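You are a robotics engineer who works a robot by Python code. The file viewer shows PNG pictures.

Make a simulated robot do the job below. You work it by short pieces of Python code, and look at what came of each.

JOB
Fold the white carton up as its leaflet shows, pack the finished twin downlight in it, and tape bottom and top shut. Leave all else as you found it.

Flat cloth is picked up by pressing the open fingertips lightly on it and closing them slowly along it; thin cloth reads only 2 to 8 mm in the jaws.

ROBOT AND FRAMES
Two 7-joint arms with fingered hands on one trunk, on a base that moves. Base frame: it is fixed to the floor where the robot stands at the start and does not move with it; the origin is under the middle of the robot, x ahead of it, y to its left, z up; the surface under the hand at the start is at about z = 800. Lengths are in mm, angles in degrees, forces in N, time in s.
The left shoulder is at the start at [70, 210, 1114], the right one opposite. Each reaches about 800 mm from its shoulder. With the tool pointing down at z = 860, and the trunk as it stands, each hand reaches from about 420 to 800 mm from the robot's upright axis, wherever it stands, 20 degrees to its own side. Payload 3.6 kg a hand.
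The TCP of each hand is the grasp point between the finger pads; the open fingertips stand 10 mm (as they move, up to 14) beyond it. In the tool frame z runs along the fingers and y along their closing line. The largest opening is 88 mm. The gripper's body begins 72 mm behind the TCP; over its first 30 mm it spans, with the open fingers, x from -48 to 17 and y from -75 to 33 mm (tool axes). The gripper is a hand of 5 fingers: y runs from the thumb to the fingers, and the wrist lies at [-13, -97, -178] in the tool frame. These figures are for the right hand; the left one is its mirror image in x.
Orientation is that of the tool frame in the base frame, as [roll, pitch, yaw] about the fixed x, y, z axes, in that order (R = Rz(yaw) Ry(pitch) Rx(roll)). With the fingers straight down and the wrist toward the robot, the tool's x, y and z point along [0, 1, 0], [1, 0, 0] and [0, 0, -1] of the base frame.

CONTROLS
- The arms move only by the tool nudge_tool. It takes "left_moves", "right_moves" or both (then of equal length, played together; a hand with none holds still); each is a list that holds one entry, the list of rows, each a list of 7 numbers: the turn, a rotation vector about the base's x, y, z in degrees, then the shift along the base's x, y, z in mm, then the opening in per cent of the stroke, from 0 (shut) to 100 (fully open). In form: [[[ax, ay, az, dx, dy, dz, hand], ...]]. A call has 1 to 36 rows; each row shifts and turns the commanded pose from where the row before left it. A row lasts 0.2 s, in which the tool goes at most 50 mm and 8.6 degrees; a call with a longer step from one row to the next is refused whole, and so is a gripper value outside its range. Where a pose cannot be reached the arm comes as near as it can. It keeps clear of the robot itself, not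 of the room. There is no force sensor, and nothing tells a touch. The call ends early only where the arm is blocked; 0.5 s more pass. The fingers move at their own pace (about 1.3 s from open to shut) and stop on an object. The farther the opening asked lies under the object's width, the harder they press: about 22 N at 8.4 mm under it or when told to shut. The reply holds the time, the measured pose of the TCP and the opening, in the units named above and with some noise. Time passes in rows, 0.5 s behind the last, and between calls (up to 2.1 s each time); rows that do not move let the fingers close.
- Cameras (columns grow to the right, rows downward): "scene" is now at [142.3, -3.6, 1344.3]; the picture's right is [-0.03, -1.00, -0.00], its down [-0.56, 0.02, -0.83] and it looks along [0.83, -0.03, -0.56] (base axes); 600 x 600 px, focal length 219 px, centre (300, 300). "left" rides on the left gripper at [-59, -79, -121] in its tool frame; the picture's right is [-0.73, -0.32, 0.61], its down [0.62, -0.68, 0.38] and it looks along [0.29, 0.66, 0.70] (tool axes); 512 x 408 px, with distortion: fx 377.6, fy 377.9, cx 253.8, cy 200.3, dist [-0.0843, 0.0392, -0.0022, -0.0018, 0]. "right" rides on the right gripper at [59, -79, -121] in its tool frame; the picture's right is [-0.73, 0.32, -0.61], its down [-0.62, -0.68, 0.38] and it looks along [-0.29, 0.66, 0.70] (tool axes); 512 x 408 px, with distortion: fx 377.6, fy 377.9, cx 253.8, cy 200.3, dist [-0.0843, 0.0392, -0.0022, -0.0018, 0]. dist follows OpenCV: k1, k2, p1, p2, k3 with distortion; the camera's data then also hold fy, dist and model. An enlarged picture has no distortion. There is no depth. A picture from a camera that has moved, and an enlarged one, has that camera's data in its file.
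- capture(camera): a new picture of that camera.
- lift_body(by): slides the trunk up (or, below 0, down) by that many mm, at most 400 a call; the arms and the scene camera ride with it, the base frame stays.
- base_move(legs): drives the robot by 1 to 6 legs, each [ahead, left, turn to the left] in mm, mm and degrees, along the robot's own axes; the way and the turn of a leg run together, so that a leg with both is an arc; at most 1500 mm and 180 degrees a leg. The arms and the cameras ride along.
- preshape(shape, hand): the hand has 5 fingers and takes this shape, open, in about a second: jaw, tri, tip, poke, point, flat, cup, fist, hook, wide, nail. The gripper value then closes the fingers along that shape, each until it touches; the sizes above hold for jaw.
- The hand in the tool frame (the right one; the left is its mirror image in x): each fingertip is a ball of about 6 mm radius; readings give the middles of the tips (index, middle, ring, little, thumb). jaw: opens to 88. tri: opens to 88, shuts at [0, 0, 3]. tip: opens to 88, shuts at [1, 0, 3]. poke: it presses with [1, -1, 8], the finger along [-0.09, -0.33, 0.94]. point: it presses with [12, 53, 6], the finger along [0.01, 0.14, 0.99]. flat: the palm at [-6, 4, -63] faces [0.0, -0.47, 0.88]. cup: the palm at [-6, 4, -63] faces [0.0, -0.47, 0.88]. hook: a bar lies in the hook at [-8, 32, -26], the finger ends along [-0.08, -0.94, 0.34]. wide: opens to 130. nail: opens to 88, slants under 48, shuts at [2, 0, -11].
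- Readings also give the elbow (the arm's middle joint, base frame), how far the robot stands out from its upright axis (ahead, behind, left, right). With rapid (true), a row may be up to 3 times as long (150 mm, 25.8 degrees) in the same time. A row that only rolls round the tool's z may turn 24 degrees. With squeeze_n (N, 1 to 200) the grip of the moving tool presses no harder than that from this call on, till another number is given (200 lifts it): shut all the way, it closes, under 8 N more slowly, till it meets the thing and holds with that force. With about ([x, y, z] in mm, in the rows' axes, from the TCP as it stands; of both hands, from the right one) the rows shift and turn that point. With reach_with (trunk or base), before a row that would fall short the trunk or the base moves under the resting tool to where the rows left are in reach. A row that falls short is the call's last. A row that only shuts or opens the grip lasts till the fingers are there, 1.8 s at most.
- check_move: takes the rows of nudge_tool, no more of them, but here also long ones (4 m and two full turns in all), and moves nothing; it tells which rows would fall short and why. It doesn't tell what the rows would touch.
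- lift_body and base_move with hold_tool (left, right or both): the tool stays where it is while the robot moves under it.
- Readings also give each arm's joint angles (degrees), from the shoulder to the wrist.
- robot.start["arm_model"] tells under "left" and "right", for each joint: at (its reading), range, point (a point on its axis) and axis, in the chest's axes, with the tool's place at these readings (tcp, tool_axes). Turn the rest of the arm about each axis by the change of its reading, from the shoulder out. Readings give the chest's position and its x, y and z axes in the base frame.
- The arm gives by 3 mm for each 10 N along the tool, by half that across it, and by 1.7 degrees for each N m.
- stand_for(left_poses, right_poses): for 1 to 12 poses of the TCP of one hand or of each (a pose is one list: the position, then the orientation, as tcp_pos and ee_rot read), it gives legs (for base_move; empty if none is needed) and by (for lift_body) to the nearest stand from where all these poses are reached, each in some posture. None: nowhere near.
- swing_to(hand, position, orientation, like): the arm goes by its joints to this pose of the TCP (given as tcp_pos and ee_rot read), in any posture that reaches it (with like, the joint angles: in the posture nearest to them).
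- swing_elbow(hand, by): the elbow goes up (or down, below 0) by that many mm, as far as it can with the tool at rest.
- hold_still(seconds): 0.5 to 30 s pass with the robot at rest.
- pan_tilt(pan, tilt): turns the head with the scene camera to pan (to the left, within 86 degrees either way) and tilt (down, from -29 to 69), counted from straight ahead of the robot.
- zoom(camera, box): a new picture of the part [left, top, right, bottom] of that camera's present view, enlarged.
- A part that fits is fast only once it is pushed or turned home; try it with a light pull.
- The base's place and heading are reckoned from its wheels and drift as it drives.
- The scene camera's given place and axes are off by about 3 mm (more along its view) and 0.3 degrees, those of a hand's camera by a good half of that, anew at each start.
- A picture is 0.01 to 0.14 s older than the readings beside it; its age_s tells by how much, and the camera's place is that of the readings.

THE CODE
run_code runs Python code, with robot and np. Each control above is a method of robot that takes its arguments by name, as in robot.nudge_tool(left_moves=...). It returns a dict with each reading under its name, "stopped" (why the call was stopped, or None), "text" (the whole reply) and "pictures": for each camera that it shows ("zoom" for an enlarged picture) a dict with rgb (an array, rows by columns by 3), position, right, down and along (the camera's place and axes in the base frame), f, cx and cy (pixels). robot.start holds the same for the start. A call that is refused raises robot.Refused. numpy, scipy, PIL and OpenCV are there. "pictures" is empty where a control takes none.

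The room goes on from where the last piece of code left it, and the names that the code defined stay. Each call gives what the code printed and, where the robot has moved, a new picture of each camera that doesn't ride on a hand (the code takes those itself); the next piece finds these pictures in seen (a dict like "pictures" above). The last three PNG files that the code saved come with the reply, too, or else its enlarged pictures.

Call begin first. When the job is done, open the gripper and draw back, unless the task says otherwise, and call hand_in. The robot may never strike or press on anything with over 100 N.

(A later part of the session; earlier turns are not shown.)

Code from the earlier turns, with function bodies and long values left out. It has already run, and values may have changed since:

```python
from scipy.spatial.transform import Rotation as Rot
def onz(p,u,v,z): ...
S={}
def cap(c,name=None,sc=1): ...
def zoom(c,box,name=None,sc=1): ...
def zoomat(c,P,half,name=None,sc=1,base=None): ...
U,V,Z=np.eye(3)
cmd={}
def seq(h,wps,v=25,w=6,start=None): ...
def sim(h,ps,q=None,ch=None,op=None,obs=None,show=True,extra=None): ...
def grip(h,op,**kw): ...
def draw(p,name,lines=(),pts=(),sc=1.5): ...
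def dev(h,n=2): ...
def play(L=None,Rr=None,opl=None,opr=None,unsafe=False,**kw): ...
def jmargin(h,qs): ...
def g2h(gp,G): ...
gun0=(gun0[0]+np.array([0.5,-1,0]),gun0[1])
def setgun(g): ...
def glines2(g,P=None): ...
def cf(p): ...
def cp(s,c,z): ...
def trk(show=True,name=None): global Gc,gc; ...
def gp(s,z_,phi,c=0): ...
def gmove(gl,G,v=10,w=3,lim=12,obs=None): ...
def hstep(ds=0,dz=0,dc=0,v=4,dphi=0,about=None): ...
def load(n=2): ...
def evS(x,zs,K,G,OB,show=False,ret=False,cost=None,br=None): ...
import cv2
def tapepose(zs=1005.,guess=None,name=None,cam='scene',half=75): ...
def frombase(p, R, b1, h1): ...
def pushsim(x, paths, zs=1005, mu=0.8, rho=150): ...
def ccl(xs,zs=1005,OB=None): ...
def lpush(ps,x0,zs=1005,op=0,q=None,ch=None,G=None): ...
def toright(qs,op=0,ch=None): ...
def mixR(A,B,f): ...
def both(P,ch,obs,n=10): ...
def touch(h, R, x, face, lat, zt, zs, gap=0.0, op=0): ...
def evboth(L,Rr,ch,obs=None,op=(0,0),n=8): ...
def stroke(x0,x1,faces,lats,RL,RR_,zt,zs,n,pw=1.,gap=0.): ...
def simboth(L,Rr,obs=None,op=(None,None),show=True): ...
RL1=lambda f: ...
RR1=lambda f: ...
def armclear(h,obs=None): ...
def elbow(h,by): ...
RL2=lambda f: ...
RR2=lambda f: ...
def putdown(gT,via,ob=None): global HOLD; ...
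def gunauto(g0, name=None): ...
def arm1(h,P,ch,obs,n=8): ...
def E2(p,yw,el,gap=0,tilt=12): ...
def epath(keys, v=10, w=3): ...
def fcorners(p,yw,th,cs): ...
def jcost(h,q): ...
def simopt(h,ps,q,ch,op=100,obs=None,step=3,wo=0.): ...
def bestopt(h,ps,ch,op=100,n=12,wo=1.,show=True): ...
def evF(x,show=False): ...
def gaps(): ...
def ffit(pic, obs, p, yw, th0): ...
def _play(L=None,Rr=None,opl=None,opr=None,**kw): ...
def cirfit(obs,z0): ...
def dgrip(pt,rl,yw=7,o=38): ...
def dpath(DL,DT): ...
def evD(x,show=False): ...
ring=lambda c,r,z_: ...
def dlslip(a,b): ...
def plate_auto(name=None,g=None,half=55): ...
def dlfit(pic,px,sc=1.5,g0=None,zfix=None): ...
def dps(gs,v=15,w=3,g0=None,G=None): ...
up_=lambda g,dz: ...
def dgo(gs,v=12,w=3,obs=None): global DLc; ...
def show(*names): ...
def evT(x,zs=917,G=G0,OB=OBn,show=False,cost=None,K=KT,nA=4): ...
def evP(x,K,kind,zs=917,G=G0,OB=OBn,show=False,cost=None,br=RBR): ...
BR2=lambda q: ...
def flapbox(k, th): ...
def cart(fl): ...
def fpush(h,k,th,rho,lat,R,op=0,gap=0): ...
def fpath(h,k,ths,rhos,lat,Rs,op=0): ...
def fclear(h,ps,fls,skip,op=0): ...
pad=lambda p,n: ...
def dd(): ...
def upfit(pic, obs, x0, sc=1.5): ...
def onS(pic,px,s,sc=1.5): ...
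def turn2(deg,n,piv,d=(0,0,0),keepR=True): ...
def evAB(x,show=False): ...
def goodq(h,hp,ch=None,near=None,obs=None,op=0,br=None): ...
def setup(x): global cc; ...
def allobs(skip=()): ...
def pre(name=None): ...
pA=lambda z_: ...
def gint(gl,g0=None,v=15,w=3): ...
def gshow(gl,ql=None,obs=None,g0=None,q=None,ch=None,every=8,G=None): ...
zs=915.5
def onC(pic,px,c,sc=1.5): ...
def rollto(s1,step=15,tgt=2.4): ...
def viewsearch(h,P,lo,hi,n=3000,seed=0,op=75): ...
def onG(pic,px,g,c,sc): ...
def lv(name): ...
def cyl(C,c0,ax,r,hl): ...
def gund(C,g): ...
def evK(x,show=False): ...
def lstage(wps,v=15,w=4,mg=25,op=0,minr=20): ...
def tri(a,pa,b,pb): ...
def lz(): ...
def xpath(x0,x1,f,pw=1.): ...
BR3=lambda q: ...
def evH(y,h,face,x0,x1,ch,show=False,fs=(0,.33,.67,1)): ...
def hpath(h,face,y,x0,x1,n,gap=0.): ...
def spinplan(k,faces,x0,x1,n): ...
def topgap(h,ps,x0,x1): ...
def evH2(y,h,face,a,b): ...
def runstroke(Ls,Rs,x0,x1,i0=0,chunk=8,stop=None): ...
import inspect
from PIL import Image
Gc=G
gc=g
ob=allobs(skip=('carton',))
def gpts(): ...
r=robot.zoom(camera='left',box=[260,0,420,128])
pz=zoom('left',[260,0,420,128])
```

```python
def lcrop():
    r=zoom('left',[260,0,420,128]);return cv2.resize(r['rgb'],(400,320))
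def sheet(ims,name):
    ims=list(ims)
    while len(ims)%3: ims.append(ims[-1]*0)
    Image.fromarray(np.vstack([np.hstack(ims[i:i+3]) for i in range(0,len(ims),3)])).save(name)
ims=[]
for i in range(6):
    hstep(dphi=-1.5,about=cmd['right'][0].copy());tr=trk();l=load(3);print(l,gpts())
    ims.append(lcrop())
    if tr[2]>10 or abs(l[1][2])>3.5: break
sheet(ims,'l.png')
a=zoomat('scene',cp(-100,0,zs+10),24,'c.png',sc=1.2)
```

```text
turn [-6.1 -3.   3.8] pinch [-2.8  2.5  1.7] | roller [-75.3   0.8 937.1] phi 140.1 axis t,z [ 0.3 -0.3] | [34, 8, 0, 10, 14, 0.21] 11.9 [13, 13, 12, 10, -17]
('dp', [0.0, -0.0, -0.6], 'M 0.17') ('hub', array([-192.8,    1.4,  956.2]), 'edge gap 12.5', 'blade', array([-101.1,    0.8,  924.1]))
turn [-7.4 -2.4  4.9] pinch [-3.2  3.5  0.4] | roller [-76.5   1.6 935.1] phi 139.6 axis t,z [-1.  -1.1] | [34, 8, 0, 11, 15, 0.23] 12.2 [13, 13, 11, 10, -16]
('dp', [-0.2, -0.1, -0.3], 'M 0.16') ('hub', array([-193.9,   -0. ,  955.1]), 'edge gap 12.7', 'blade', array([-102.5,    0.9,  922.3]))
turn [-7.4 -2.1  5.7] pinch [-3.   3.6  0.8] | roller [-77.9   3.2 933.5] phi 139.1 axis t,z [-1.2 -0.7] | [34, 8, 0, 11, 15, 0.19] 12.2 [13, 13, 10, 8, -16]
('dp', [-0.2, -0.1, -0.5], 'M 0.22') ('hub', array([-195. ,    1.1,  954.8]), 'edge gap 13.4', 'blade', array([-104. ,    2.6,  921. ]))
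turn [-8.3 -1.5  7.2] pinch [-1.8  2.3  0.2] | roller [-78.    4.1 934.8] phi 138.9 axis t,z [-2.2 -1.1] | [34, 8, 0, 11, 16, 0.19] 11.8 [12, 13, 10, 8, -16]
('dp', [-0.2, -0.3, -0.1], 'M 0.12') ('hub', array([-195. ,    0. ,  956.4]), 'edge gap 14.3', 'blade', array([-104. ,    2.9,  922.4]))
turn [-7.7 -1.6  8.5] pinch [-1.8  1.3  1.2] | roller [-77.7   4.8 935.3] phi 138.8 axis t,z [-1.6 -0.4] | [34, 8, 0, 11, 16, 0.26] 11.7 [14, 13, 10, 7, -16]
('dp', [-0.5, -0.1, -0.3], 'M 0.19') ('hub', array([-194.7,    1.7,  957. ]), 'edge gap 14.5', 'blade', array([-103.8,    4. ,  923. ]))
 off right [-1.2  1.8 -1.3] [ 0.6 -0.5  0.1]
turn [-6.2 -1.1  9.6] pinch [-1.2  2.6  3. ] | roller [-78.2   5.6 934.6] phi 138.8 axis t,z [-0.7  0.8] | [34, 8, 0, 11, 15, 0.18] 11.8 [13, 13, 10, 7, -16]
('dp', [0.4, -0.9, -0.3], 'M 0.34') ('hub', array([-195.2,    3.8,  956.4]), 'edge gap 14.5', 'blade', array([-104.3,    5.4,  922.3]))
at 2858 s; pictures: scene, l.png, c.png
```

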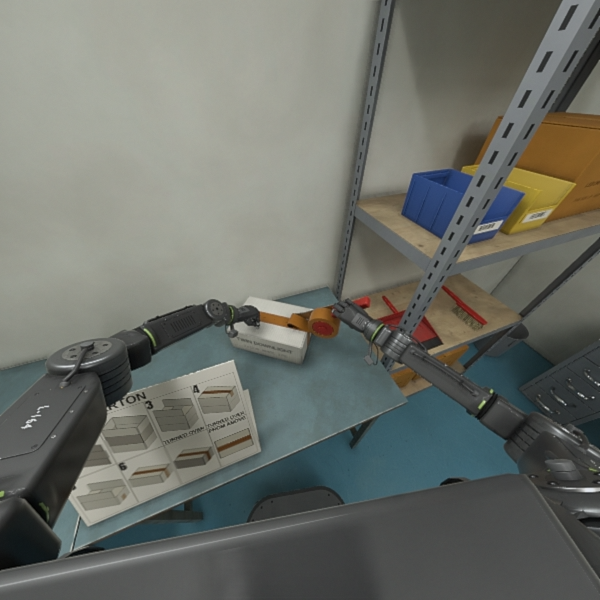

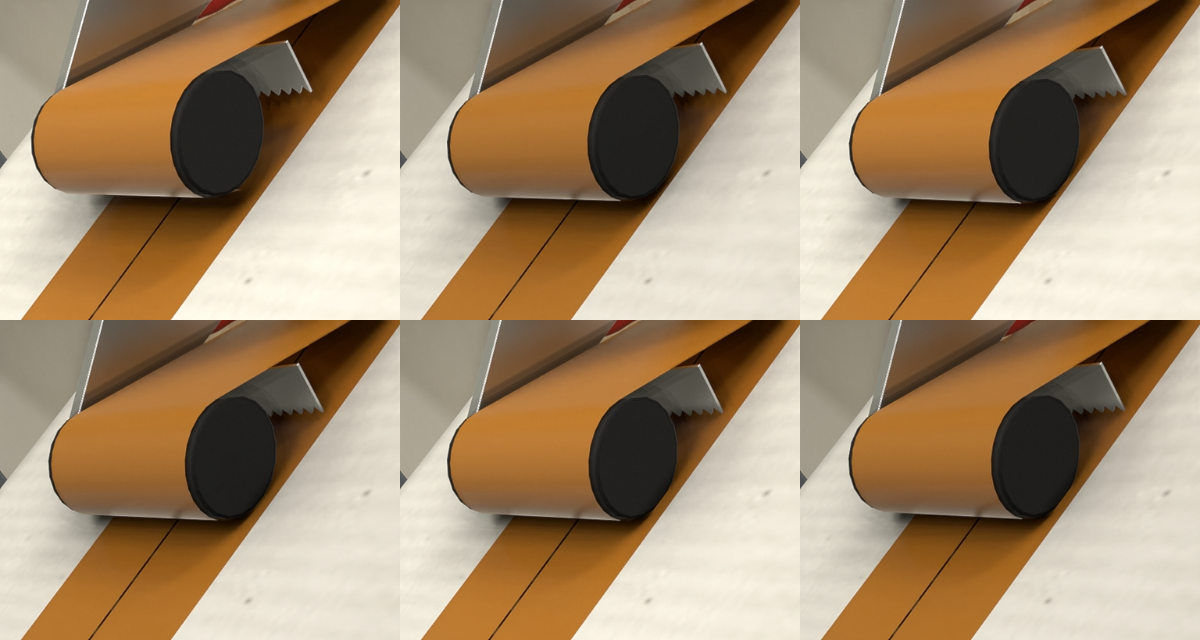

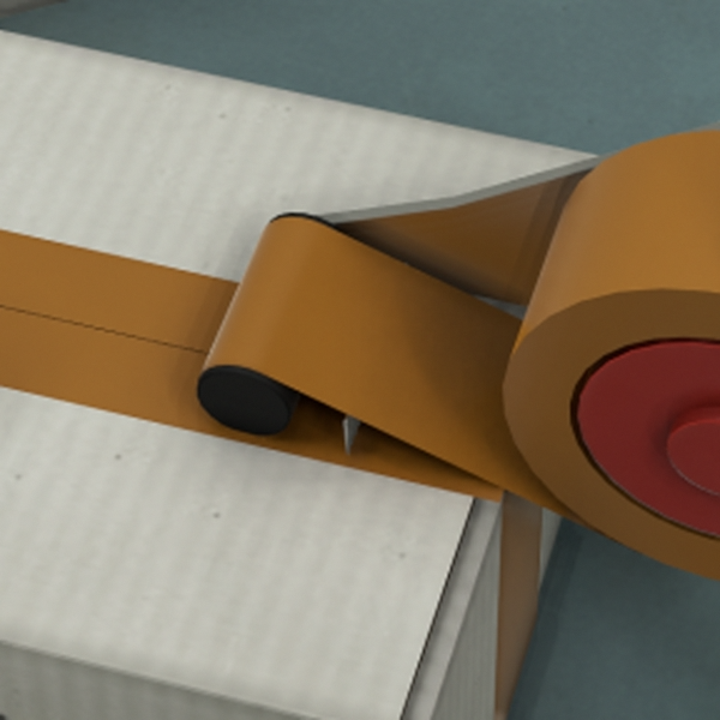

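```python
ims=[]
for i in range(3):
    hstep(dz=-3);tr=trk();l=load(3);print(l,gpts())
    ims.append(lcrop())
    if tr[2]>12.5 or abs(l[1][2])>3.5: break
sheet(ims,'l.png')
a=zoomat('scene',cp(-100,0,zs+10),24,'c.png',sc=1.2)
```

```text
turn [-6.4 -1.3 10.3] pinch [-3.4  2.5  2. ] | roller [-75.9   4.5 933.9] phi 139.5 axis t,z [-0.8  0.5] | [34, 8, 0, 11, 15, 0.21] 11.9 [14, 13, 10, 7, -16]
('dp', [0.0, -0.8, 1.3], 'M 0.44') ('hub', array([-193.2,    2.8,  954.3]), 'edge gap 11.6', 'blade', array([-101.9,    4.2,  921.2]))
turn [-6.1 -1.2 11.3] pinch [-2.3  3.6  2.5] | roller [-75.5   5.  934.5] phi 140.6 axis t,z [-0.5  0.7] | [34, 8, 0, 11, 15, 0.23] 12.0 [14, 13, 10, 7, -16]
('dp', [0.5, -0.6, 1.6], 'M 0.47') ('hub', array([-193.2,    3.8,  952.6]), 'edge gap 10.6', 'blade', array([-101.2,    4.9,  921.3]))
turn [-5.7 -1.7 11.8] pinch [-0.5  2.   3.5] | roller [-75.2   4.2 935.4] phi 141.1 axis t,z [-0.   0.9] | [34, 8, 0, 11, 15, 0.23] 12.9 [14, 13, 10, 7, -16]
('dp', [-0.1, -0.6, 1.3], 'M 0.46') ('hub', array([-193. ,    4. ,  952.5]), 'edge gap 10.4', 'blade', array([-100.8,    4.4,  922. ]))
at 2864 s; pictures: scene, l.png, c.png
```

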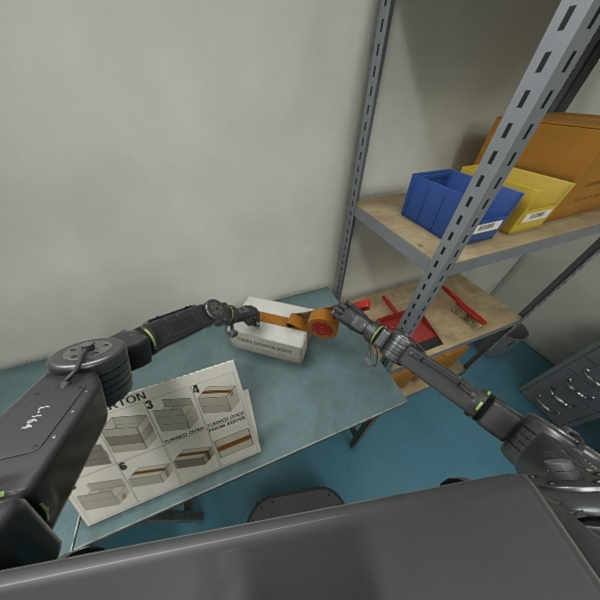

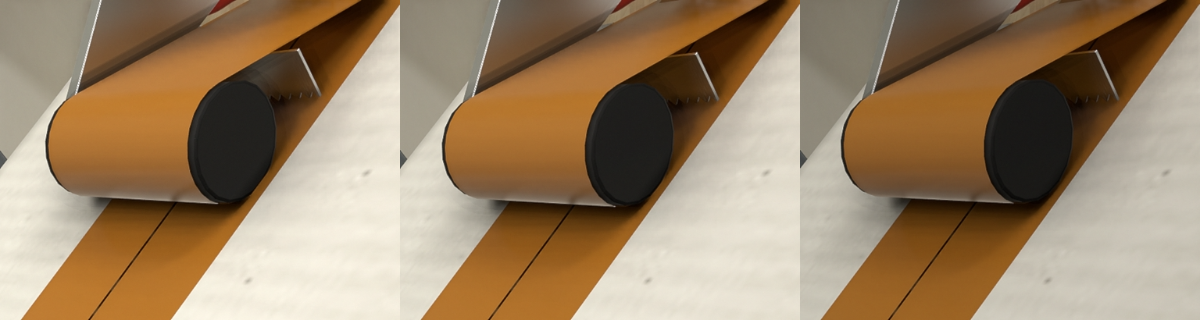

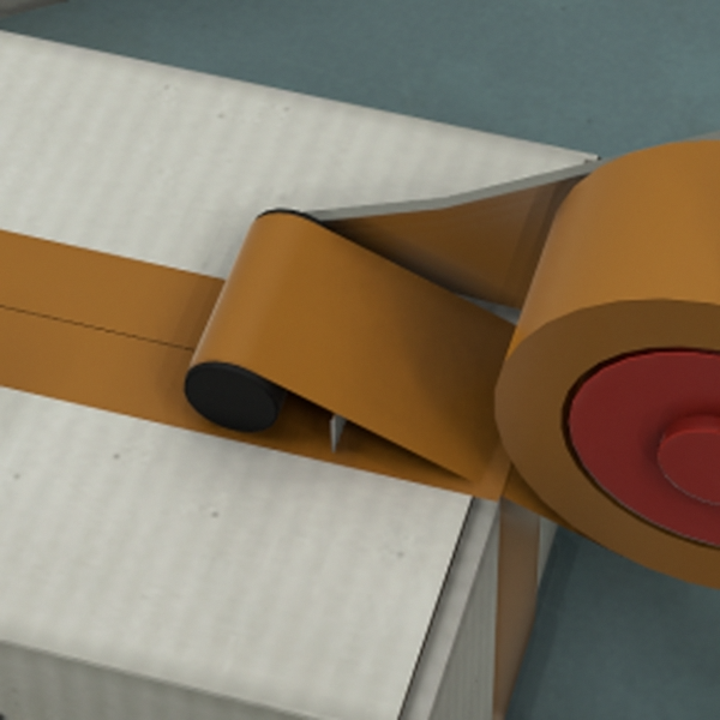

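```python
hstep(dz=9);hstep(dphi=6,about=cmd['right'][0].copy());trk();print(load(2),gpts())
hstep(dz=6,dphi=3,about=cmd['right'][0].copy());trk();print(load(2),gpts())
sheet([lcrop()],'l.png')
a=zoomat('scene',cp(-100,0,zs+10),24,'c.png',sc=1.2)
```

```text
off right [-0.3  3.2 -0.6] [ 0.2 -0.2  0. ]
 off right [-0.2  2.7 -0.6] [-0.1  0.   0.2]
turn [-5.4 -1.7  4.7] pinch [-1.2  4.1  2.8] | roller [-77.4   4.2 934.9] phi 139.0 axis t,z [0.  1.1] | [34, 8, 0, 11, 14, 0.25] 11.6 [13, 13, 12, 10, -16]
('dp', [1.7, -0.6, 0.2], 'M -0.05') ('hub', array([-194.5,    3.9,  956.3]), 'edge gap 13.9', 'blade', array([-103.4,    4.4,  922.5]))
turn [-5.3 -2.4  3.6] pinch [-3.1  2.   2. ] | roller [-74.2   2.8 944.9] phi 140.8 axis t,z [0.2 0.8] | [34, 8, 0, 10, 14, 0.18] 11.2 [13, 13, 12, 10, -16]
('dp', [-0.6, -0.1, -0.9], 'M -0.09') ('hub', array([-192. ,    3. ,  962.5]), 'edge gap 16.0', 'blade', array([-99.9,   3.1, 931.6]))
at 2869 s; pictures: scene, l.png, c.png
```

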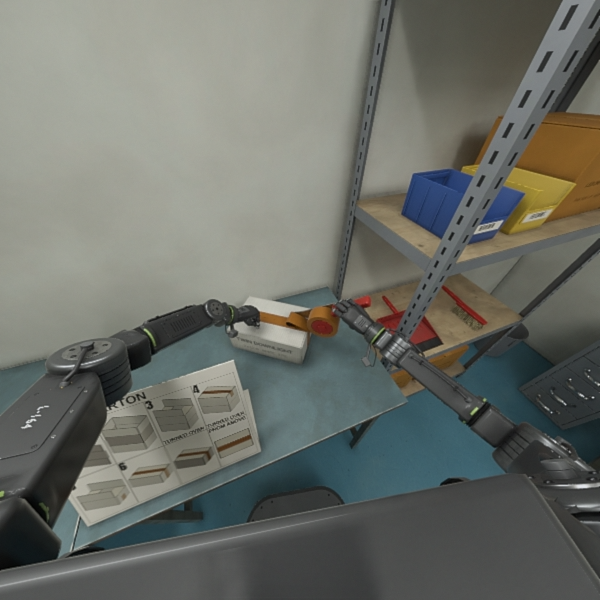

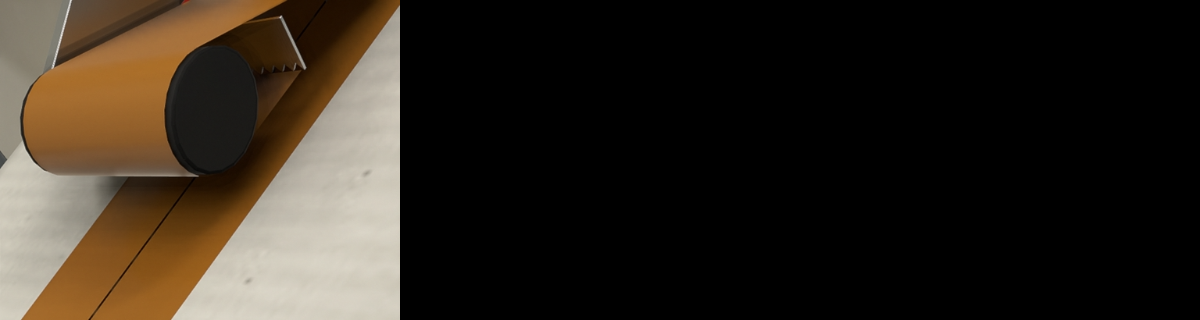

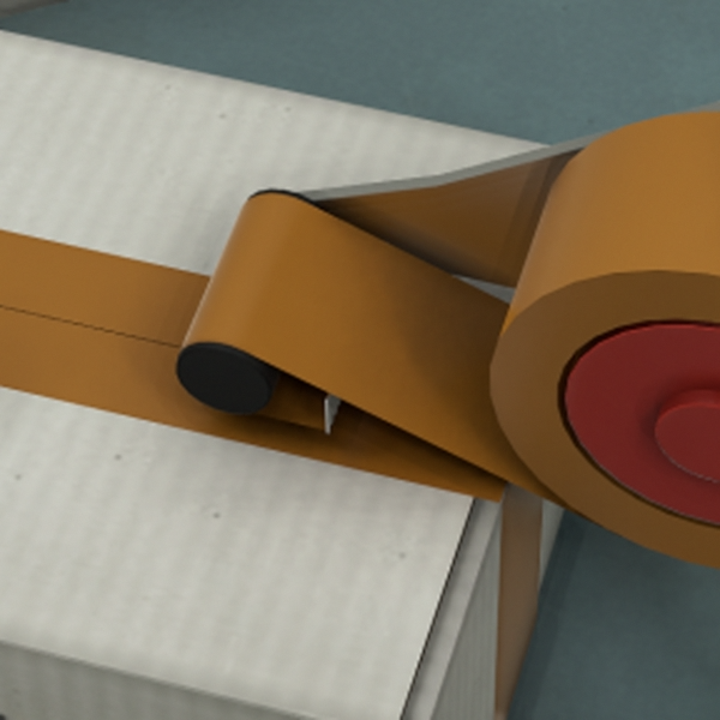

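```python
gmove([gp(-80,zs+55,132,2)],Gc,v=6,w=2.5,obs=ob);trk();print(load(2),armclear('right'))
gmove([gp(-125,zs+75,112,-10)],Gc,v=10,w=3,obs=allobs());trk();print(armclear('right'))
gmove([gp(-175,zs+75,100,-25)],Gc,v=10,w=3,obs=allobs());trk();print(armclear('right'))
r=zoom('left',[230,0,460,184],'l.png',sc=1.5)
a=zoomat('scene',cp(-80,0,zs-10),50,'c.png',sc=1.4)
```

```text
q [18, 53, -37, 106, 6, 0, 10] to left (89, 'gun', 'pip1', 0) {}
turn [-6.7 -1.6  5. ] pinch [-2.7  2.9  1.1] | roller [-77.3   1.2 973.7] phi 133.7 axis t,z [-1.2 -0.6] | [34, 8, 0, 11, 14, 0.16] 11.4 [13, 13, 10, 9, -16]
('dp', [0.0, -1.2, -0.0], 'M 0.11') {}
 q [63, 66, -75, 118, 32, -24, -1] to left (99, 'gun', 'pp1', 0) {}
turn [-10.1  -0.6   7.8] pinch [-1.2  3.4 -1.4] | roller [-117.8   -8.3  995.9] phi 115.0 axis t,z [-3.3 -0.6] | [34, 8, 0, 9, 16, 0.24] 11.8 [14, 13, 10, 7, -15]
{}
 q [81, 66, -87, 121, 54, -36, -20] to left (140, 'gun', 'pp1', 0) {}
turn [-4.5 -2.3  7.5] pinch [-4.4  3.  -0.5] | roller [-175.4  -35.8  986.1] phi 99.6 axis t,z [ 5.8 -1.4] | [34, 8, 0, 11, 15, 0.29] 11.8 [13, 13, 10, 7, -16]
{}
at 2877 s; pictures: scene, l.png, c.png
```

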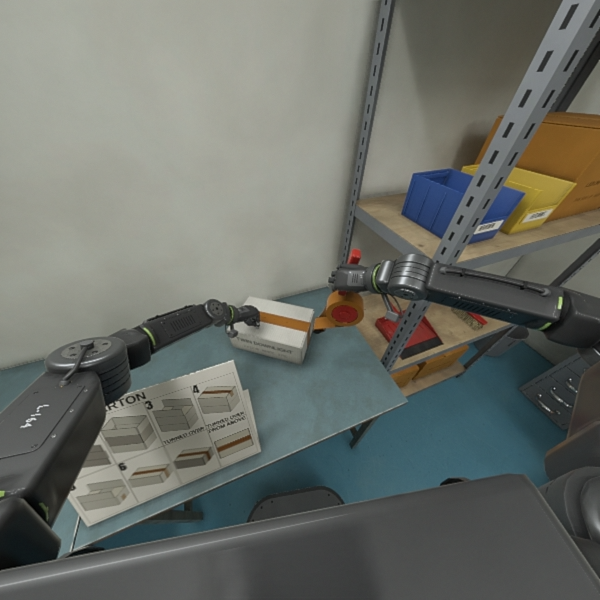

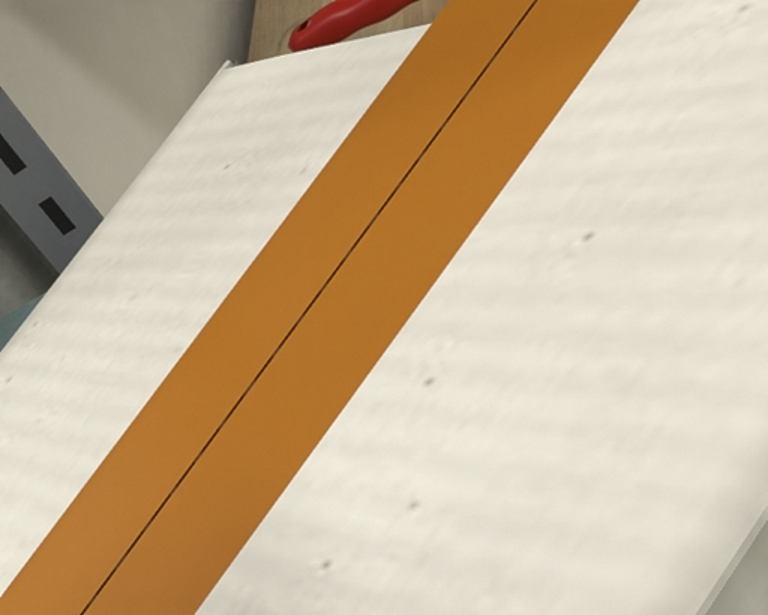

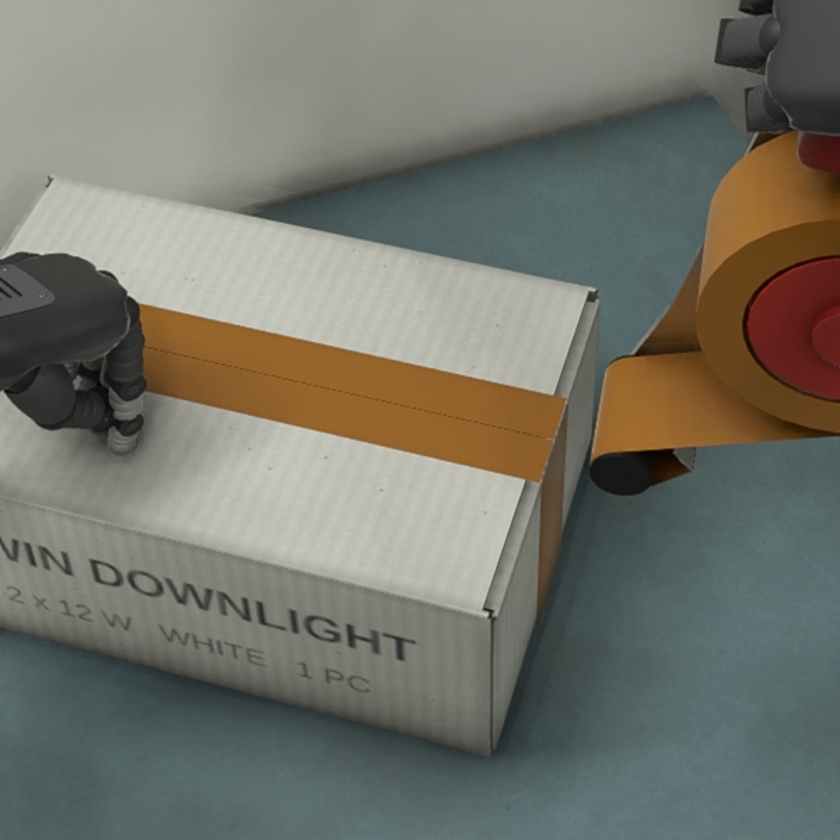

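```python
p,R=cmd['left']
play(seq('left',[(p+12*Z,R)],4,2));print(dev('left',2),armclear('left'))
play(seq('left',[(p+90*Z,R)],15,4));print(armclear('left'))
ps=seq('left',[(p+170*Z,R),(np.array([560,20,1150.]),R)],20,4);qs,bad,best=sim('left',ps,op=0,obs=allobs());print(jmargin('left',qs))
if not bad and best['leaflet'][0]>40: play(ps)
print(armclear('left'),np.round(S['left_joint angles']))
trk()
print(tapepose(915.5,name='c.png'))
```

```text
(array([-0.3, -0.7, -1.5]), array([-0.1,  0.1, -0.1])) {'leaflet': (61, 'fa2')}
{}
left 13 rows; unreachable [] 0 | clear {} | q [102, 57, -112, 87, 128, -39, -38]
(32, 3)
{} [ 101.   57. -110.   88.  127.  -39.  -37.]
turn [-7.1 -0.5  8.7] pinch [-1.5  3.   0.3] | roller [-169.1  -27.9  989.2] phi 101.1 axis t,z [ 3.  -0.1] | [34, 8, 0, 11, 16, 0.32] 12.0 [14, 14, 10, 8, -16]
tape pose [ 595.  -203.9  -36.7] fill 0.93 s [-158.7  142.2] c [-22.8  22.9]
[ 595.  -203.9  -36.7]
at 2884 s; pictures: scene, c.png
```

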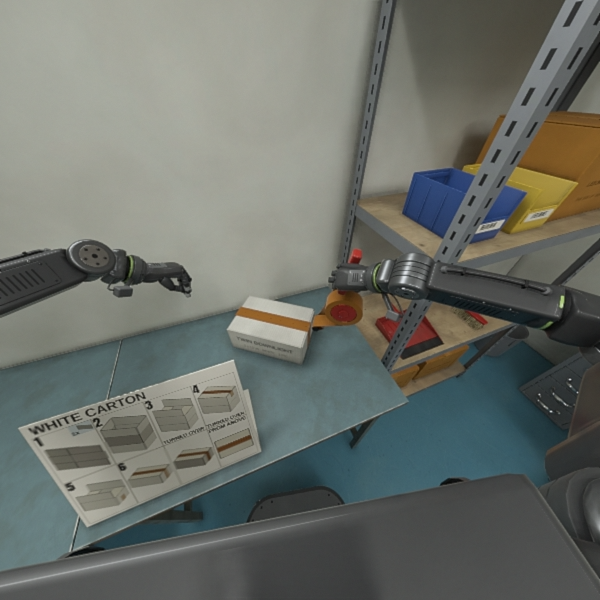

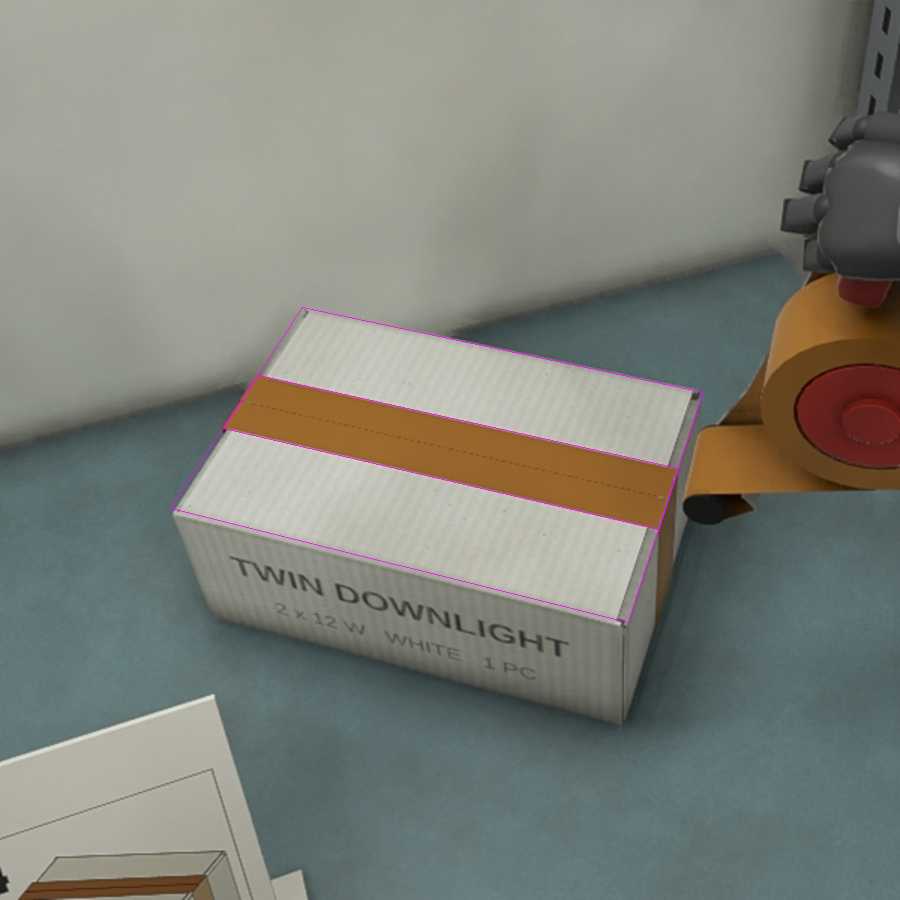

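```python
p=cap('scene')
draw(p,'s.png',[np.array([[196,-538,799.5],[797,-538,799.5],[797,389,799.5],[196,389,799.5],[196,-538,799.5]]),np.array([[375,-57,1066],[375,370,1066]])]+list(glines2(gun0)),sc=1.8)
for off in [(0,0),(-10,0),(-20,0),(-20,10)]:
    gT=(gun0[0]+[off[0],off[1],0],gun0[1])
    g_a=(gT[0]+[0,0,130],gT[1])
    via=(gT[0]+[10,-40,170],mixR(gT[1],gc[1],0.3))
    print(off);ps,qs=gshow([via,g_a,(gT[0]+[0,0,3],gT[1])],every=12)
    hp=g2h(gT,Gc);sim('right',[hp]*6,q=qs[-1],op=52,obs=allobs())
```

```text
(0, 0)
right 41 rows; unreachable [] 0 | clear {'table': (1, 'held', 40), 'shelf': (52, 'fa3', 24), 'leaflet': (56, 'held', 31), 'leafback': (31, 'held', 39), 'brace': (54, 'held', 31), 'carton': (16, 'pip1', 36)} | q [39, 27, -69, 44, 141, -49, -59]
 jm (23, 5) [[83, 65, -88, 119, 58, -36, -20], [80, 58, -87, 105, 91, -37, -19], [64, 53, -83, 93, 118, -34, -24], [42, 37, -73, 63, 139, -42, -47]]
right 6 rows; unreachable [] 0 | clear {'table': (12, 'l', 0), 'carton': (8, 'i', 0)} | q [39, 26, -69, 42, 141, -50, -60]
(-10, 0)
right 41 rows; unreachable [] 0 | clear {'table': (1, 'held', 40), 'shelf': (56, 'fa3', 24), 'leaflet': (49, 'held', 31), 'leafback': (31, 'held', 39), 'brace': (54, 'held', 31), 'carton': (22, 'pip1', 36)} | q [38, 29, -70, 48, 141, -48, -58]
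 jm (23, 5) [[83, 65, -88, 119, 58, -36, -20], [80, 59, -87, 107, 90, -37, -19], [64, 55, -84, 95, 118, -33, -23], [41, 39, -73, 66, 139, -41, -47]]
right 6 rows; unreachable [] 0 | clear {'table': (12, 'l', 0), 'carton': (15, 'pip1', 0)} | q [38, 29, -69, 47, 141, -48, -59]
(-20, 0)
right 41 rows; unreachable [] 0 | clear {'table': (1, 'held', 40), 'shelf': (59, 'fa4', 26), 'leaflet': (43, 'held', 31), 'leafback': (31, 'held', 39), 'brace': (54, 'held', 31), 'carton': (29, 'pip1', 36)} | q [37, 32, -70, 52, 142, -46, -58]
 jm (22, 5) [[83, 65, -88, 119, 58, -36, -20], [80, 60, -87, 108, 90, -36, -18], [64, 56, -84, 98, 117, -32, -22], [40, 41, -73, 69, 139, -40, -47]]
right 6 rows; unreachable [] 0 | clear {'table': (12, 'l', 0), 'carton': (21, 'pip1', 0)} | q [37, 31, -70, 51, 142, -46, -59]
(-20, 10)
right 41 rows; unreachable [] 0 | clear {'table': (1, 'held', 40), 'shelf': (65, 'fa3', 25), 'leaflet': (36, 'held', 31), 'leafback': (21, 'held', 39), 'brace': (44, 'held', 31), 'carton': (22, 'pip2', 35)} | q [36, 31, -69, 53, 140, -45, -57]
 jm (24, 5) [[83, 65, -88, 119, 58, -36, -20], [80, 60, -87, 109, 88, -36, -16], [64, 55, -85, 99, 115, -31, -20], [40, 40, -73, 70, 137, -39, -45]]
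right 6 rows; unreachable [] 0 | clear {'table': (12, 'l', 0), 'carton': (13, 'pip1', 0)} | q [36, 31, -69, 52, 140, -45, -57]
at 2884 s; pictures: s.png
```

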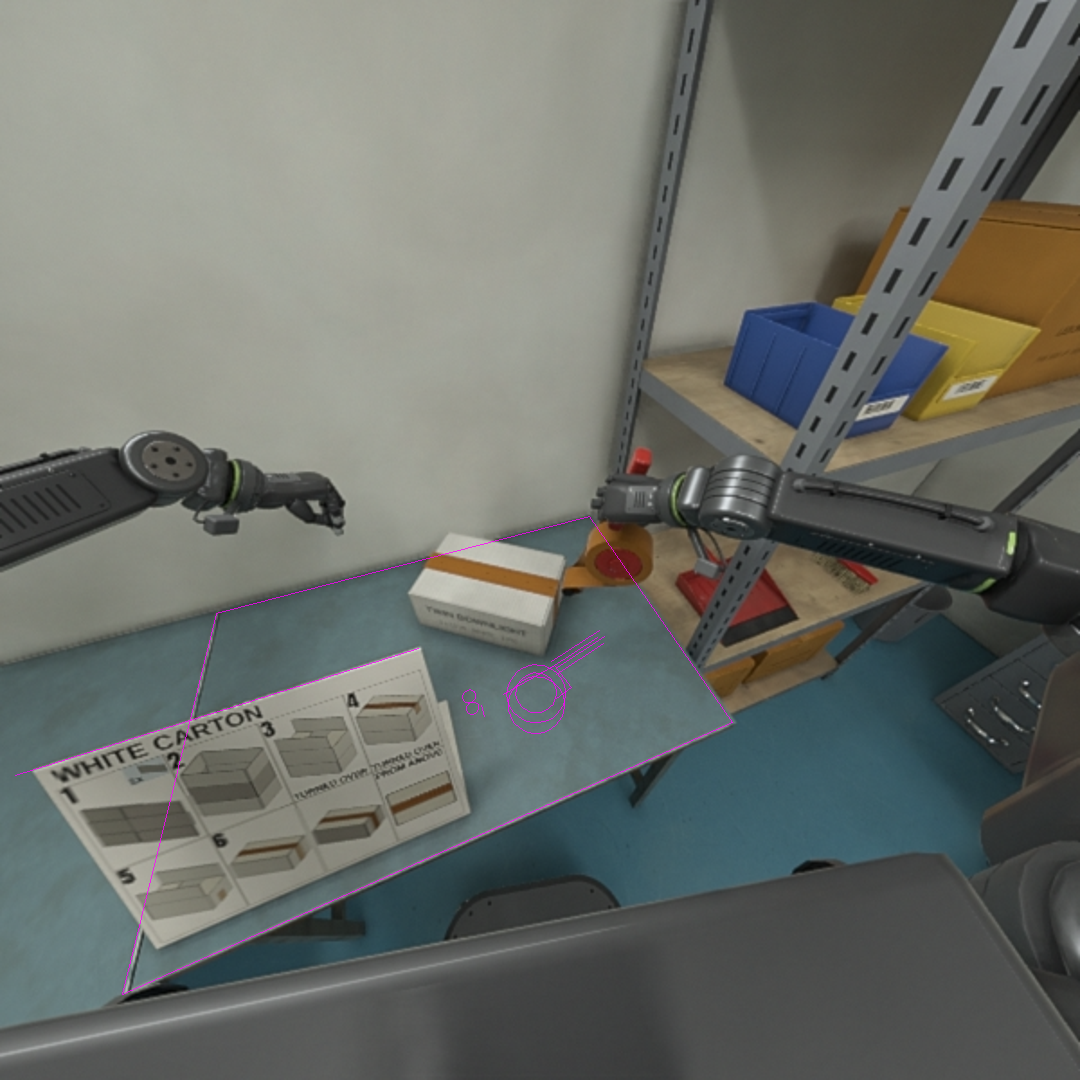

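```python
elbow('right',-60);print(armclear('right'),S['right_elbow']);trk()
gT=(gun0[0]+[-12,-4,0],gun0[1])
via=(gT[0]+[0,-50,170],mixR(gT[1],gc[1],0.35))
ps,qs=gshow([via,(gT[0]+[0,-10,140],gT[1]),(gT[0]+[0,0,3],gT[1])],every=6)
```

```text
right q [57, 63, -58, 121, 56, -46, -30] {}
{} [142.7, -565.4, 1254.5]
turn [-5.2 -1.8  7.9] pinch [-2.7  2.7  0.7] | roller [-171.9  -32.9  986.8] phi 100.1 axis t,z [ 5.  -1.1] | [34, 8, 0, 11, 15, 0.23] 11.4 [13, 13, 10, 8, -16]
right 42 rows; unreachable [] 0 | clear {'table': (1, 'held', 41), 'shelf': (55, 'fa4', 27), 'leaflet': (56, 'held', 31), 'leafback': (35, 'held', 41), 'brace': (58, 'held', 41), 'carton': (27, 'pip1', 41)} | q [30, 28, -51, 52, 118, -51, -47]
 jm (24, 4) [[57, 62, -57, 120, 59, -47, -29], [58, 59, -56, 114, 70, -50, -24], [56, 57, -56, 109, 79, -51, -18], [52, 56, -56, 106, 87, -49, -12], [45, 53, -55, 98, 98, -47, -13], [37, 47, -54, 86, 111, -47, -19], [32, 38, -53, 71, 115, -48, -32]]
at 2885 s; pictures: scene
```

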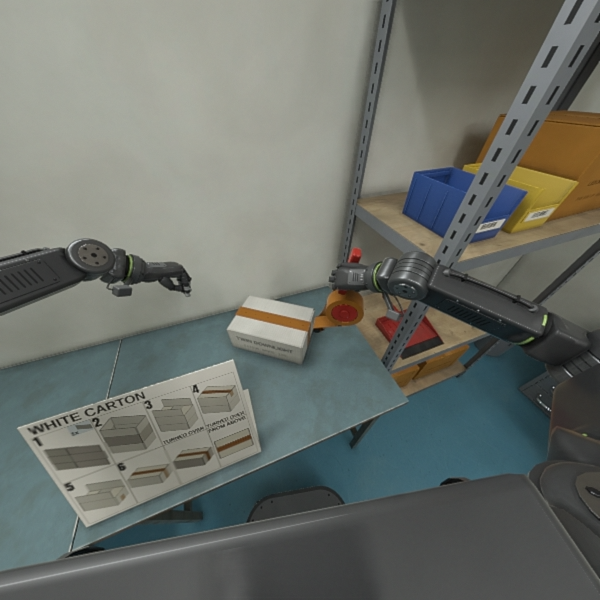

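```python
ps,qs=gshow([via]);play(None,ps[:len(ps)//2]);trk();print(armclear('right'))
ps,qs=gshow([via]);play(None,ps);trk();print(armclear('right'),S['right_elbow'])
ps,qs=gshow([(gT[0]+[0,-10,140],gT[1])]);play(None,ps);trk();trk();print(armclear('right'),S['right_elbow'])
ps,qs=gshow([(gT[0]+[0,0,60],gT[1]),(gT[0]+[0,0,3],gT[1])])
```

```text
right 21 rows; unreachable [] 0 | clear {'carton': (59, 'held', 5)} | q [49, 55, -56, 106, 90, -48, -10]
 jm (24, 4) [[57, 62, -57, 120, 59, -47, -29], [58, 58, -56, 112, 73, -51, -22], [53, 56, -56, 107, 85, -50, -14]]
turn [-5.4  1.4  7.5] pinch [-2.3  3.9 -1.7] | roller [-136.1 -111.1  988.8] phi 109.1 axis t,z [ -2.3 -24.6] | [34, 4, 0, 11, 16, 0.19] 11.7 [13, 12, 10, 7, -16]
{}
right 12 rows; unreachable [] 0 | clear {'shelf': (65, 'fa4', 9), 'carton': (58, 'held', 0)} | q [48, 54, -55, 103, 94, -49, -13]
 jm (30, 6) [[57, 57, -55, 111, 77, -51, -20], [52, 55, -55, 105, 90, -50, -15]]
turn [-5.   2.2  7.5] pinch [-0.4  4.8  0.4] | roller [ -93.9 -203.8  994.6] phi 134.1 axis t,z [ -3.8 -48.4] | [34, 8, 0, 11, 16, 0.28] 11.7 [13, 12, 10, 8, -16]
{'shelf': (68, 'fa4')} [155.1, -541.6, 1209.6]
right 12 rows; unreachable [] 0 | clear {'shelf': (50, 'fa4', 8), 'leaflet': (56, 'held', 11), 'brace': (68, 'held', 11), 'carton': (47, 'held', 11)} | q [34, 44, -51, 81, 116, -49, -22]
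 jm (32, 6) [[47, 54, -54, 102, 96, -48, -14], [37, 47, -52, 87, 111, -48, -20]]
 off right [-1.4  1.6 -1.6] [-0.   0.2 -0.1]
turn [-6.6  3.8  8.4] pinch [ 2.7  6.1 -2.9] | roller [ -61.5 -228.1  964.6] phi 177.5 axis t,z [ -2.3 -57.3] | [34, 8, 0, 11, 16, 0.27] 12.1 [13, 13, 10, 8, -15]
turn [-6.6  3.9  8.4] pinch [ 2.8  6.2 -3.1] | roller [ -61.6 -228.   964.5] phi 177.4 axis t,z [ -2.3 -57.2] | [34, 8, 0, 11, 16, 0.29] 12.1 [13, 13, 10, 8, -15]
{'shelf': (55, 'fa4')} [145.8, -499.0, 1141.0]
right 10 rows; unreachable [] 0 | clear {'table': (1, 'held', 9), 'shelf': (57, 'fa4', 0), 'leaflet': (61, 'held', 0), 'leafback': (35, 'held', 8), 'brace': (58, 'held', 5), 'carton': (23, 'pip1', 5)} | q [32, 23, -47, 41, 123, -59, -54]
 jm (22, 6) [[33, 42, -51, 79, 117, -49, -24], [31, 26, -48, 47, 122, -57, -50]]
at 2894 s; pictures: scene
```

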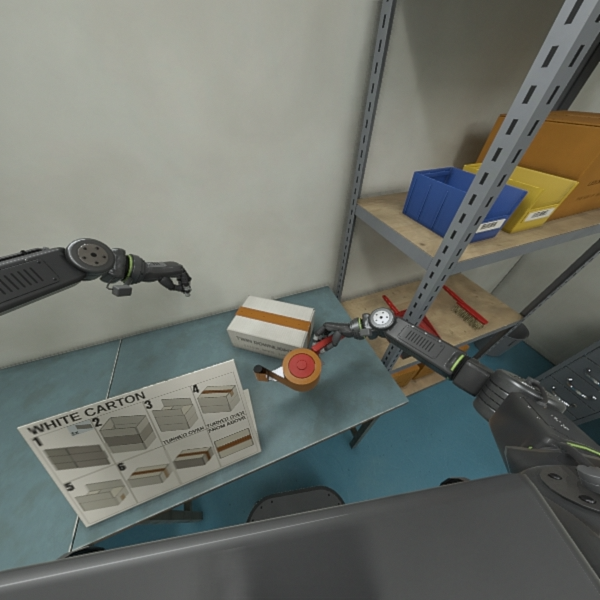

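```python
ps,qs=gshow([(gT[0]+[0,0,60],gT[1])]);play(None,ps);trk();print(armclear('right'),gc[0].round(1))
ps=seq('right',[g2h((gT[0]+[0,0,15],gT[1]),Gc)],10,3);play(None,ps);trk();print(armclear('right'),gc[0].round(1),np.degrees(Rot.from_matrix(gc[1]@gT[1].T).as_rotvec()).round(1))
d0=dev('right',3)
sim('right',[g2h(gT,Gc)]*3,op=50,obs=allobs())
a=zoomat('scene',gT[0]+[20,-130,0],60,'c.png',sc=1.3)
```

```text
right 6 rows; unreachable [] 0 | clear {'table': (58, 'held', 5), 'shelf': (57, 'fa4', 0), 'leaflet': (61, 'held', 0), 'leafback': (53, 'held', 5), 'brace': (58, 'held', 5), 'carton': (23, 'pip1', 5)} | q [30, 32, -49, 62, 120, -53, -40]
 jm (28, 6) [[33, 42, -51, 79, 117, -49, -24]]
 off right [-1.6  2.  -1.4] [ 0.2  0.1 -0.2]
turn [-6.3  3.9  8.3] pinch [ 4.2  7.3 -1.3] | roller [ -53.3 -237.8  886.5] phi -179.7 axis t,z [  0.4 -57.3] | [34, 8, 0, 11, 16, 0.27] 12.2 [13, 13, 11, 8, -15]
{'table': (64, 'l'), 'shelf': (66, 'wrist')} [ 373.  -104.5  886.5]
 off right [-2.   2.1 -0.8] [ 0.2  0.1 -0. ]
turn [-6.2  3.9  8.4] pinch [ 4.4  6.8 -1.7] | roller [ -51.8 -238.5  844.1] phi -179.7 axis t,z [  0.1 -57.3] | [34, 8, 0, 9, 16, 0.23] 12.2 [13, 13, 11, 8, -15]
{'table': (20, 'l'), 'shelf': (70, 'wrist')} [ 373.3 -102.9  844.1] [ 0.2  0.  -0.1]
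right 3 rows; unreachable [] 0 | clear {'table': (8, 'l', 0), 'shelf': (68, 'wrist', 0), 'carton': (14, 'pip1', 0)} | q [32, 22, -48, 40, 123, -59, -54]
at 2899 s; pictures: scene, c.png
```

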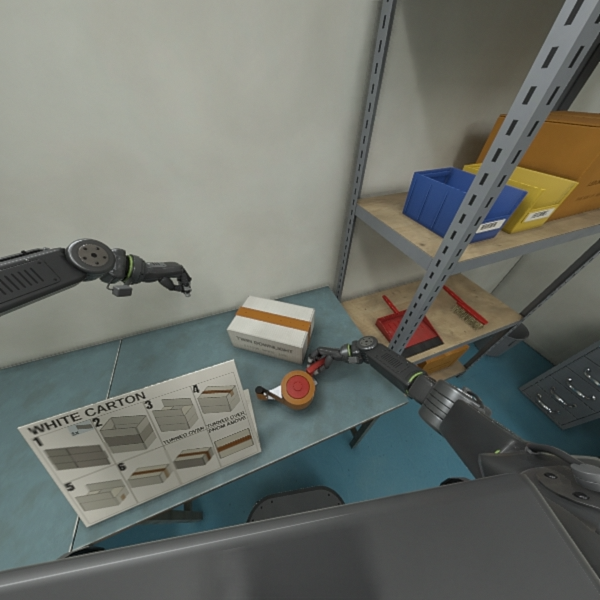

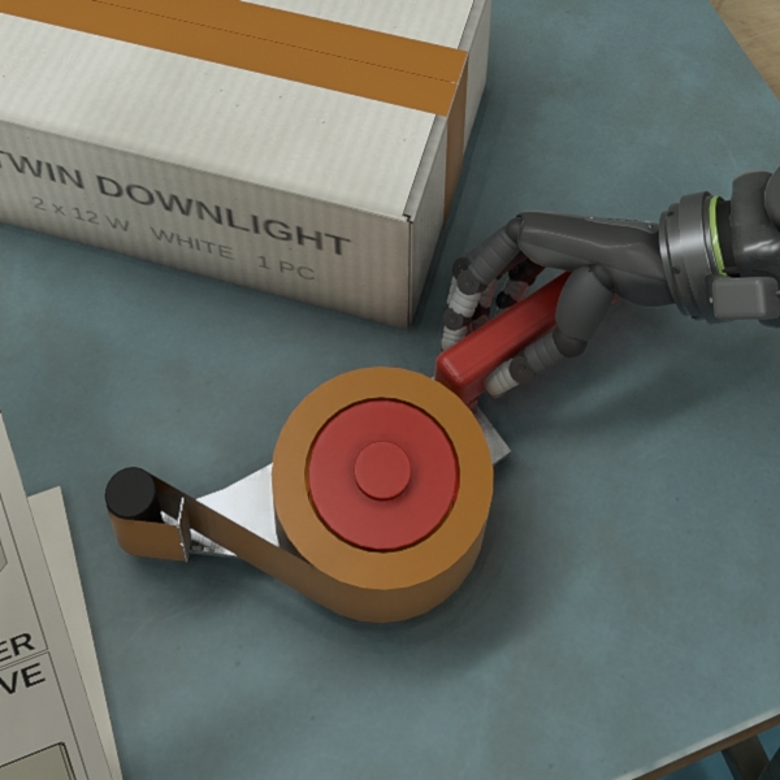

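```python
hstep(dz=-9);trk();print(load(3),gc[0].round(1))
for i in range(5):
    hstep(dz=-2.5);trk();l=load(3);print(l,gc[0].round(1))
    if l[1][2]>1.6 or gc[0][2]<829.5: break
```

```text
turn [-6.   3.8  8.1] pinch [ 3.1  8.8 -3.3] | roller [ -52.9 -239.5  836.8] phi -179.6 axis t,z [  0.3 -57.3] | [34, 8, 0, 10, 16, 0.27] 12.0 [13, 13, 11, 7, -15]
('dp', [0.4, 1.9, -0.2], 'M -0.07') [ 371.8 -103.2  836.8]
turn [-7.1  3.7  8.6] pinch [ 2.9  6.6 -3.3] | roller [ -52.2 -238.1  834.2] phi -179.6 axis t,z [ -0.6 -57.3] | [34, 8, 0, 10, 16, 0.32] 11.9 [13, 13, 11, 8, -16]
('dp', [-1.1, 1.4, 0.1], 'M -0.10') [ 373.4 -103.4  834.2]
turn [-8.2  3.6  9. ] pinch [ 2.9  8.1 -1.6] | roller [ -52.  -237.8  830.7] phi -179.5 axis t,z [ -1.4 -57.3] | [34, 8, 0, 9, 16, 0.3] 11.9 [14, 13, 11, 8, -16]
('dp', [-0.7, 1.2, 0.1], 'M -0.09') [ 373.8 -103.5  830.7]
turn [-7.9  2.2  8.7] pinch [ 2.3  9.3 -6.3] | roller [ -51.9 -238.8  836.4] phi -177.3 axis t,z [ -0.4 -57.2] | [34, 8, 0, 11, 16, 0.29] 12.1 [14, 13, 11, 8, -16]
('dp', [1.2, 2.4, 0.5], 'M -0.08') [ 373.  -102.9  836.4]
turn [-8.1  1.9  8.8] pinch [ 1.8  8.7 -6.9] | roller [ -51.3 -238.6  838. ] phi -176.6 axis t,z [ -0.2 -57.2] | [34, 8, 0, 11, 16, 0.25] 12.4 [14, 13, 11, 7, -16]
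('dp', [1.1, 2.4, 2.6], 'M 0.09') [ 373.6 -102.4  838. ]
at 2910 s; pictures: scene
```

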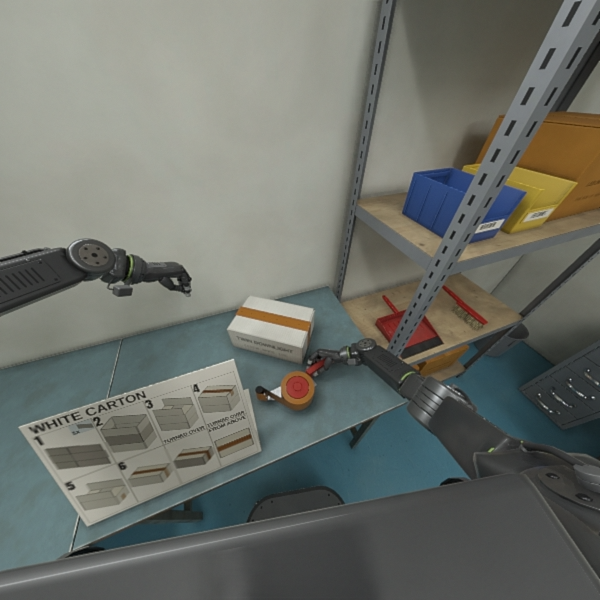

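```python
hstep(dz=3.5);trk();print(load(3),gc[0].round(1))
grip('right',30);grip('right',48)
HOLD=False
print(S['right_opening'],dev('right',2))
p,R=cmd['right']
ps=seq('right',[(p+[-3,-3,25],R),(p+[-6,-12,60],R),(p+[-15,-35,150],R)],10,3)
qs,bad,best=sim('right',ps,op=48,obs=allobs())
play(None,ps[:3]);g,G=pre()
play(None,ps[3:]);print(armclear('right'))
gF=gunauto(gT,'g.png');setgun(gF)
print('from original',(gF[0]-gun0[0]).round(1),np.degrees(Rot.from_matrix(gF[1]@gun0[1].T).as_rotvec()).round(1))
```

```text
turn [-8.   2.4  8.7] pinch [ 2.5  9.1 -5.9] | roller [ -51.8 -238.6  836.2] phi -177.3 axis t,z [ -0.6 -57.2] | [34, 8, 0, 11, 16, 0.27] 12.3 [14, 13, 10, 7, -16]
('dp', [1.1, 2.2, -0.1], 'M -0.09') [ 373.3 -102.8  836.2]
41.1 (array([ 0.2,  2. , -1.3]), array([-0.4, -0.2, -0.1]))
right 17 rows; unreachable [] 0 | clear {'table': (16, 'l', 0), 'shelf': (33, 'wrist', 16), 'carton': (15, 'pip1', 0)} | q [31, 46, -48, 81, 121, -53, -26]
 off right [-2.8  0.  -2.1] [-0.2  0.2 -0.1]
Traceback (most recent call last):
  File "code477", line 8, in <module>
    play(None,ps[:3]);g,G=pre()
                          ~~~^^
  File "code371", line 5, in pre
    pic=cap('right');g,info,UV=gtrack(pic,gN);G=relG(avg('right'),g);print('hand in gun frame',G[0].round(1),np.degrees(Rot.from_matrix(G[1]@GK[1].T).as_rotvec()).round(1),info,'gun',g[0].round(1))
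                               ~~~~~~^^^^^^^^
ValueError: matmul: Input operand 1 has a mismatch in its core dimension 0, with gufunc signature (n?,k),(k,m?)->(n?,m?) (size 3 is different from 0)
at 2917 s; pictures: scene
```

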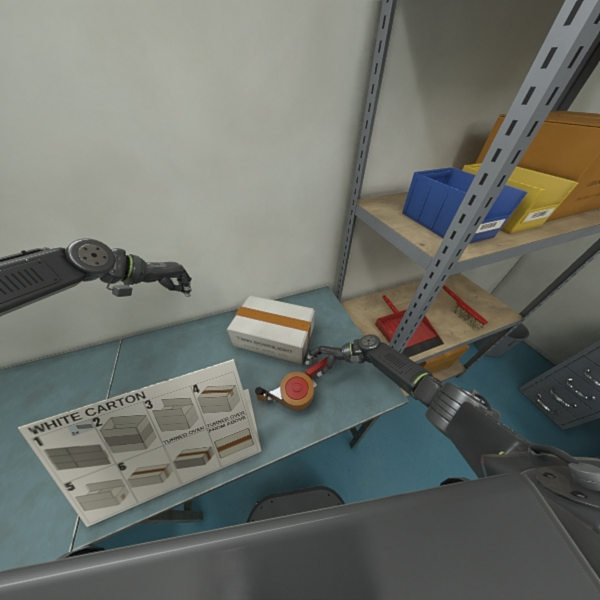

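```python
gN=gT
p,R=cmd['right']
ps=seq('right',[(p+[-4,-3,40],R),(p+[-25,5,125],R)],15,3)
qs,bad,best=sim('right',ps,op=48,obs=allobs())
play(None,ps);print(armclear('right'),np.round(S['right_joint angles']))
gF=gunauto(gT,'g.png');setgun(gF);gN=gF
print('from original',(gF[0]-gun0[0]).round(1),np.degrees(Rot.from_matrix(gF[1]@gun0[1].T).as_rotvec()).round(1))
pr=cap('right');Image.fromarray(pr['rgb']).resize((1024,816),Image.LANCZOS).save('r.png')
```

```text
right 9 rows; unreachable [] 0 | clear {'table': (46, 'l', 0), 'shelf': (62, 'wrist', 2), 'carton': (20, 'pip1', 0)} | q [29, 46, -49, 89, 117, -47, -21]
{'shelf': (73, 'wrist')} [ 29.  47. -50.  90. 116. -46. -20.]
gun [376.  -92.5 829. ] -75.8 dist 120.0 fit 0.87 0.98
from original [-10.5   8.5   0. ] [0.  0.  0.3]
at 2919 s; pictures: scene, g.png, r.png
```

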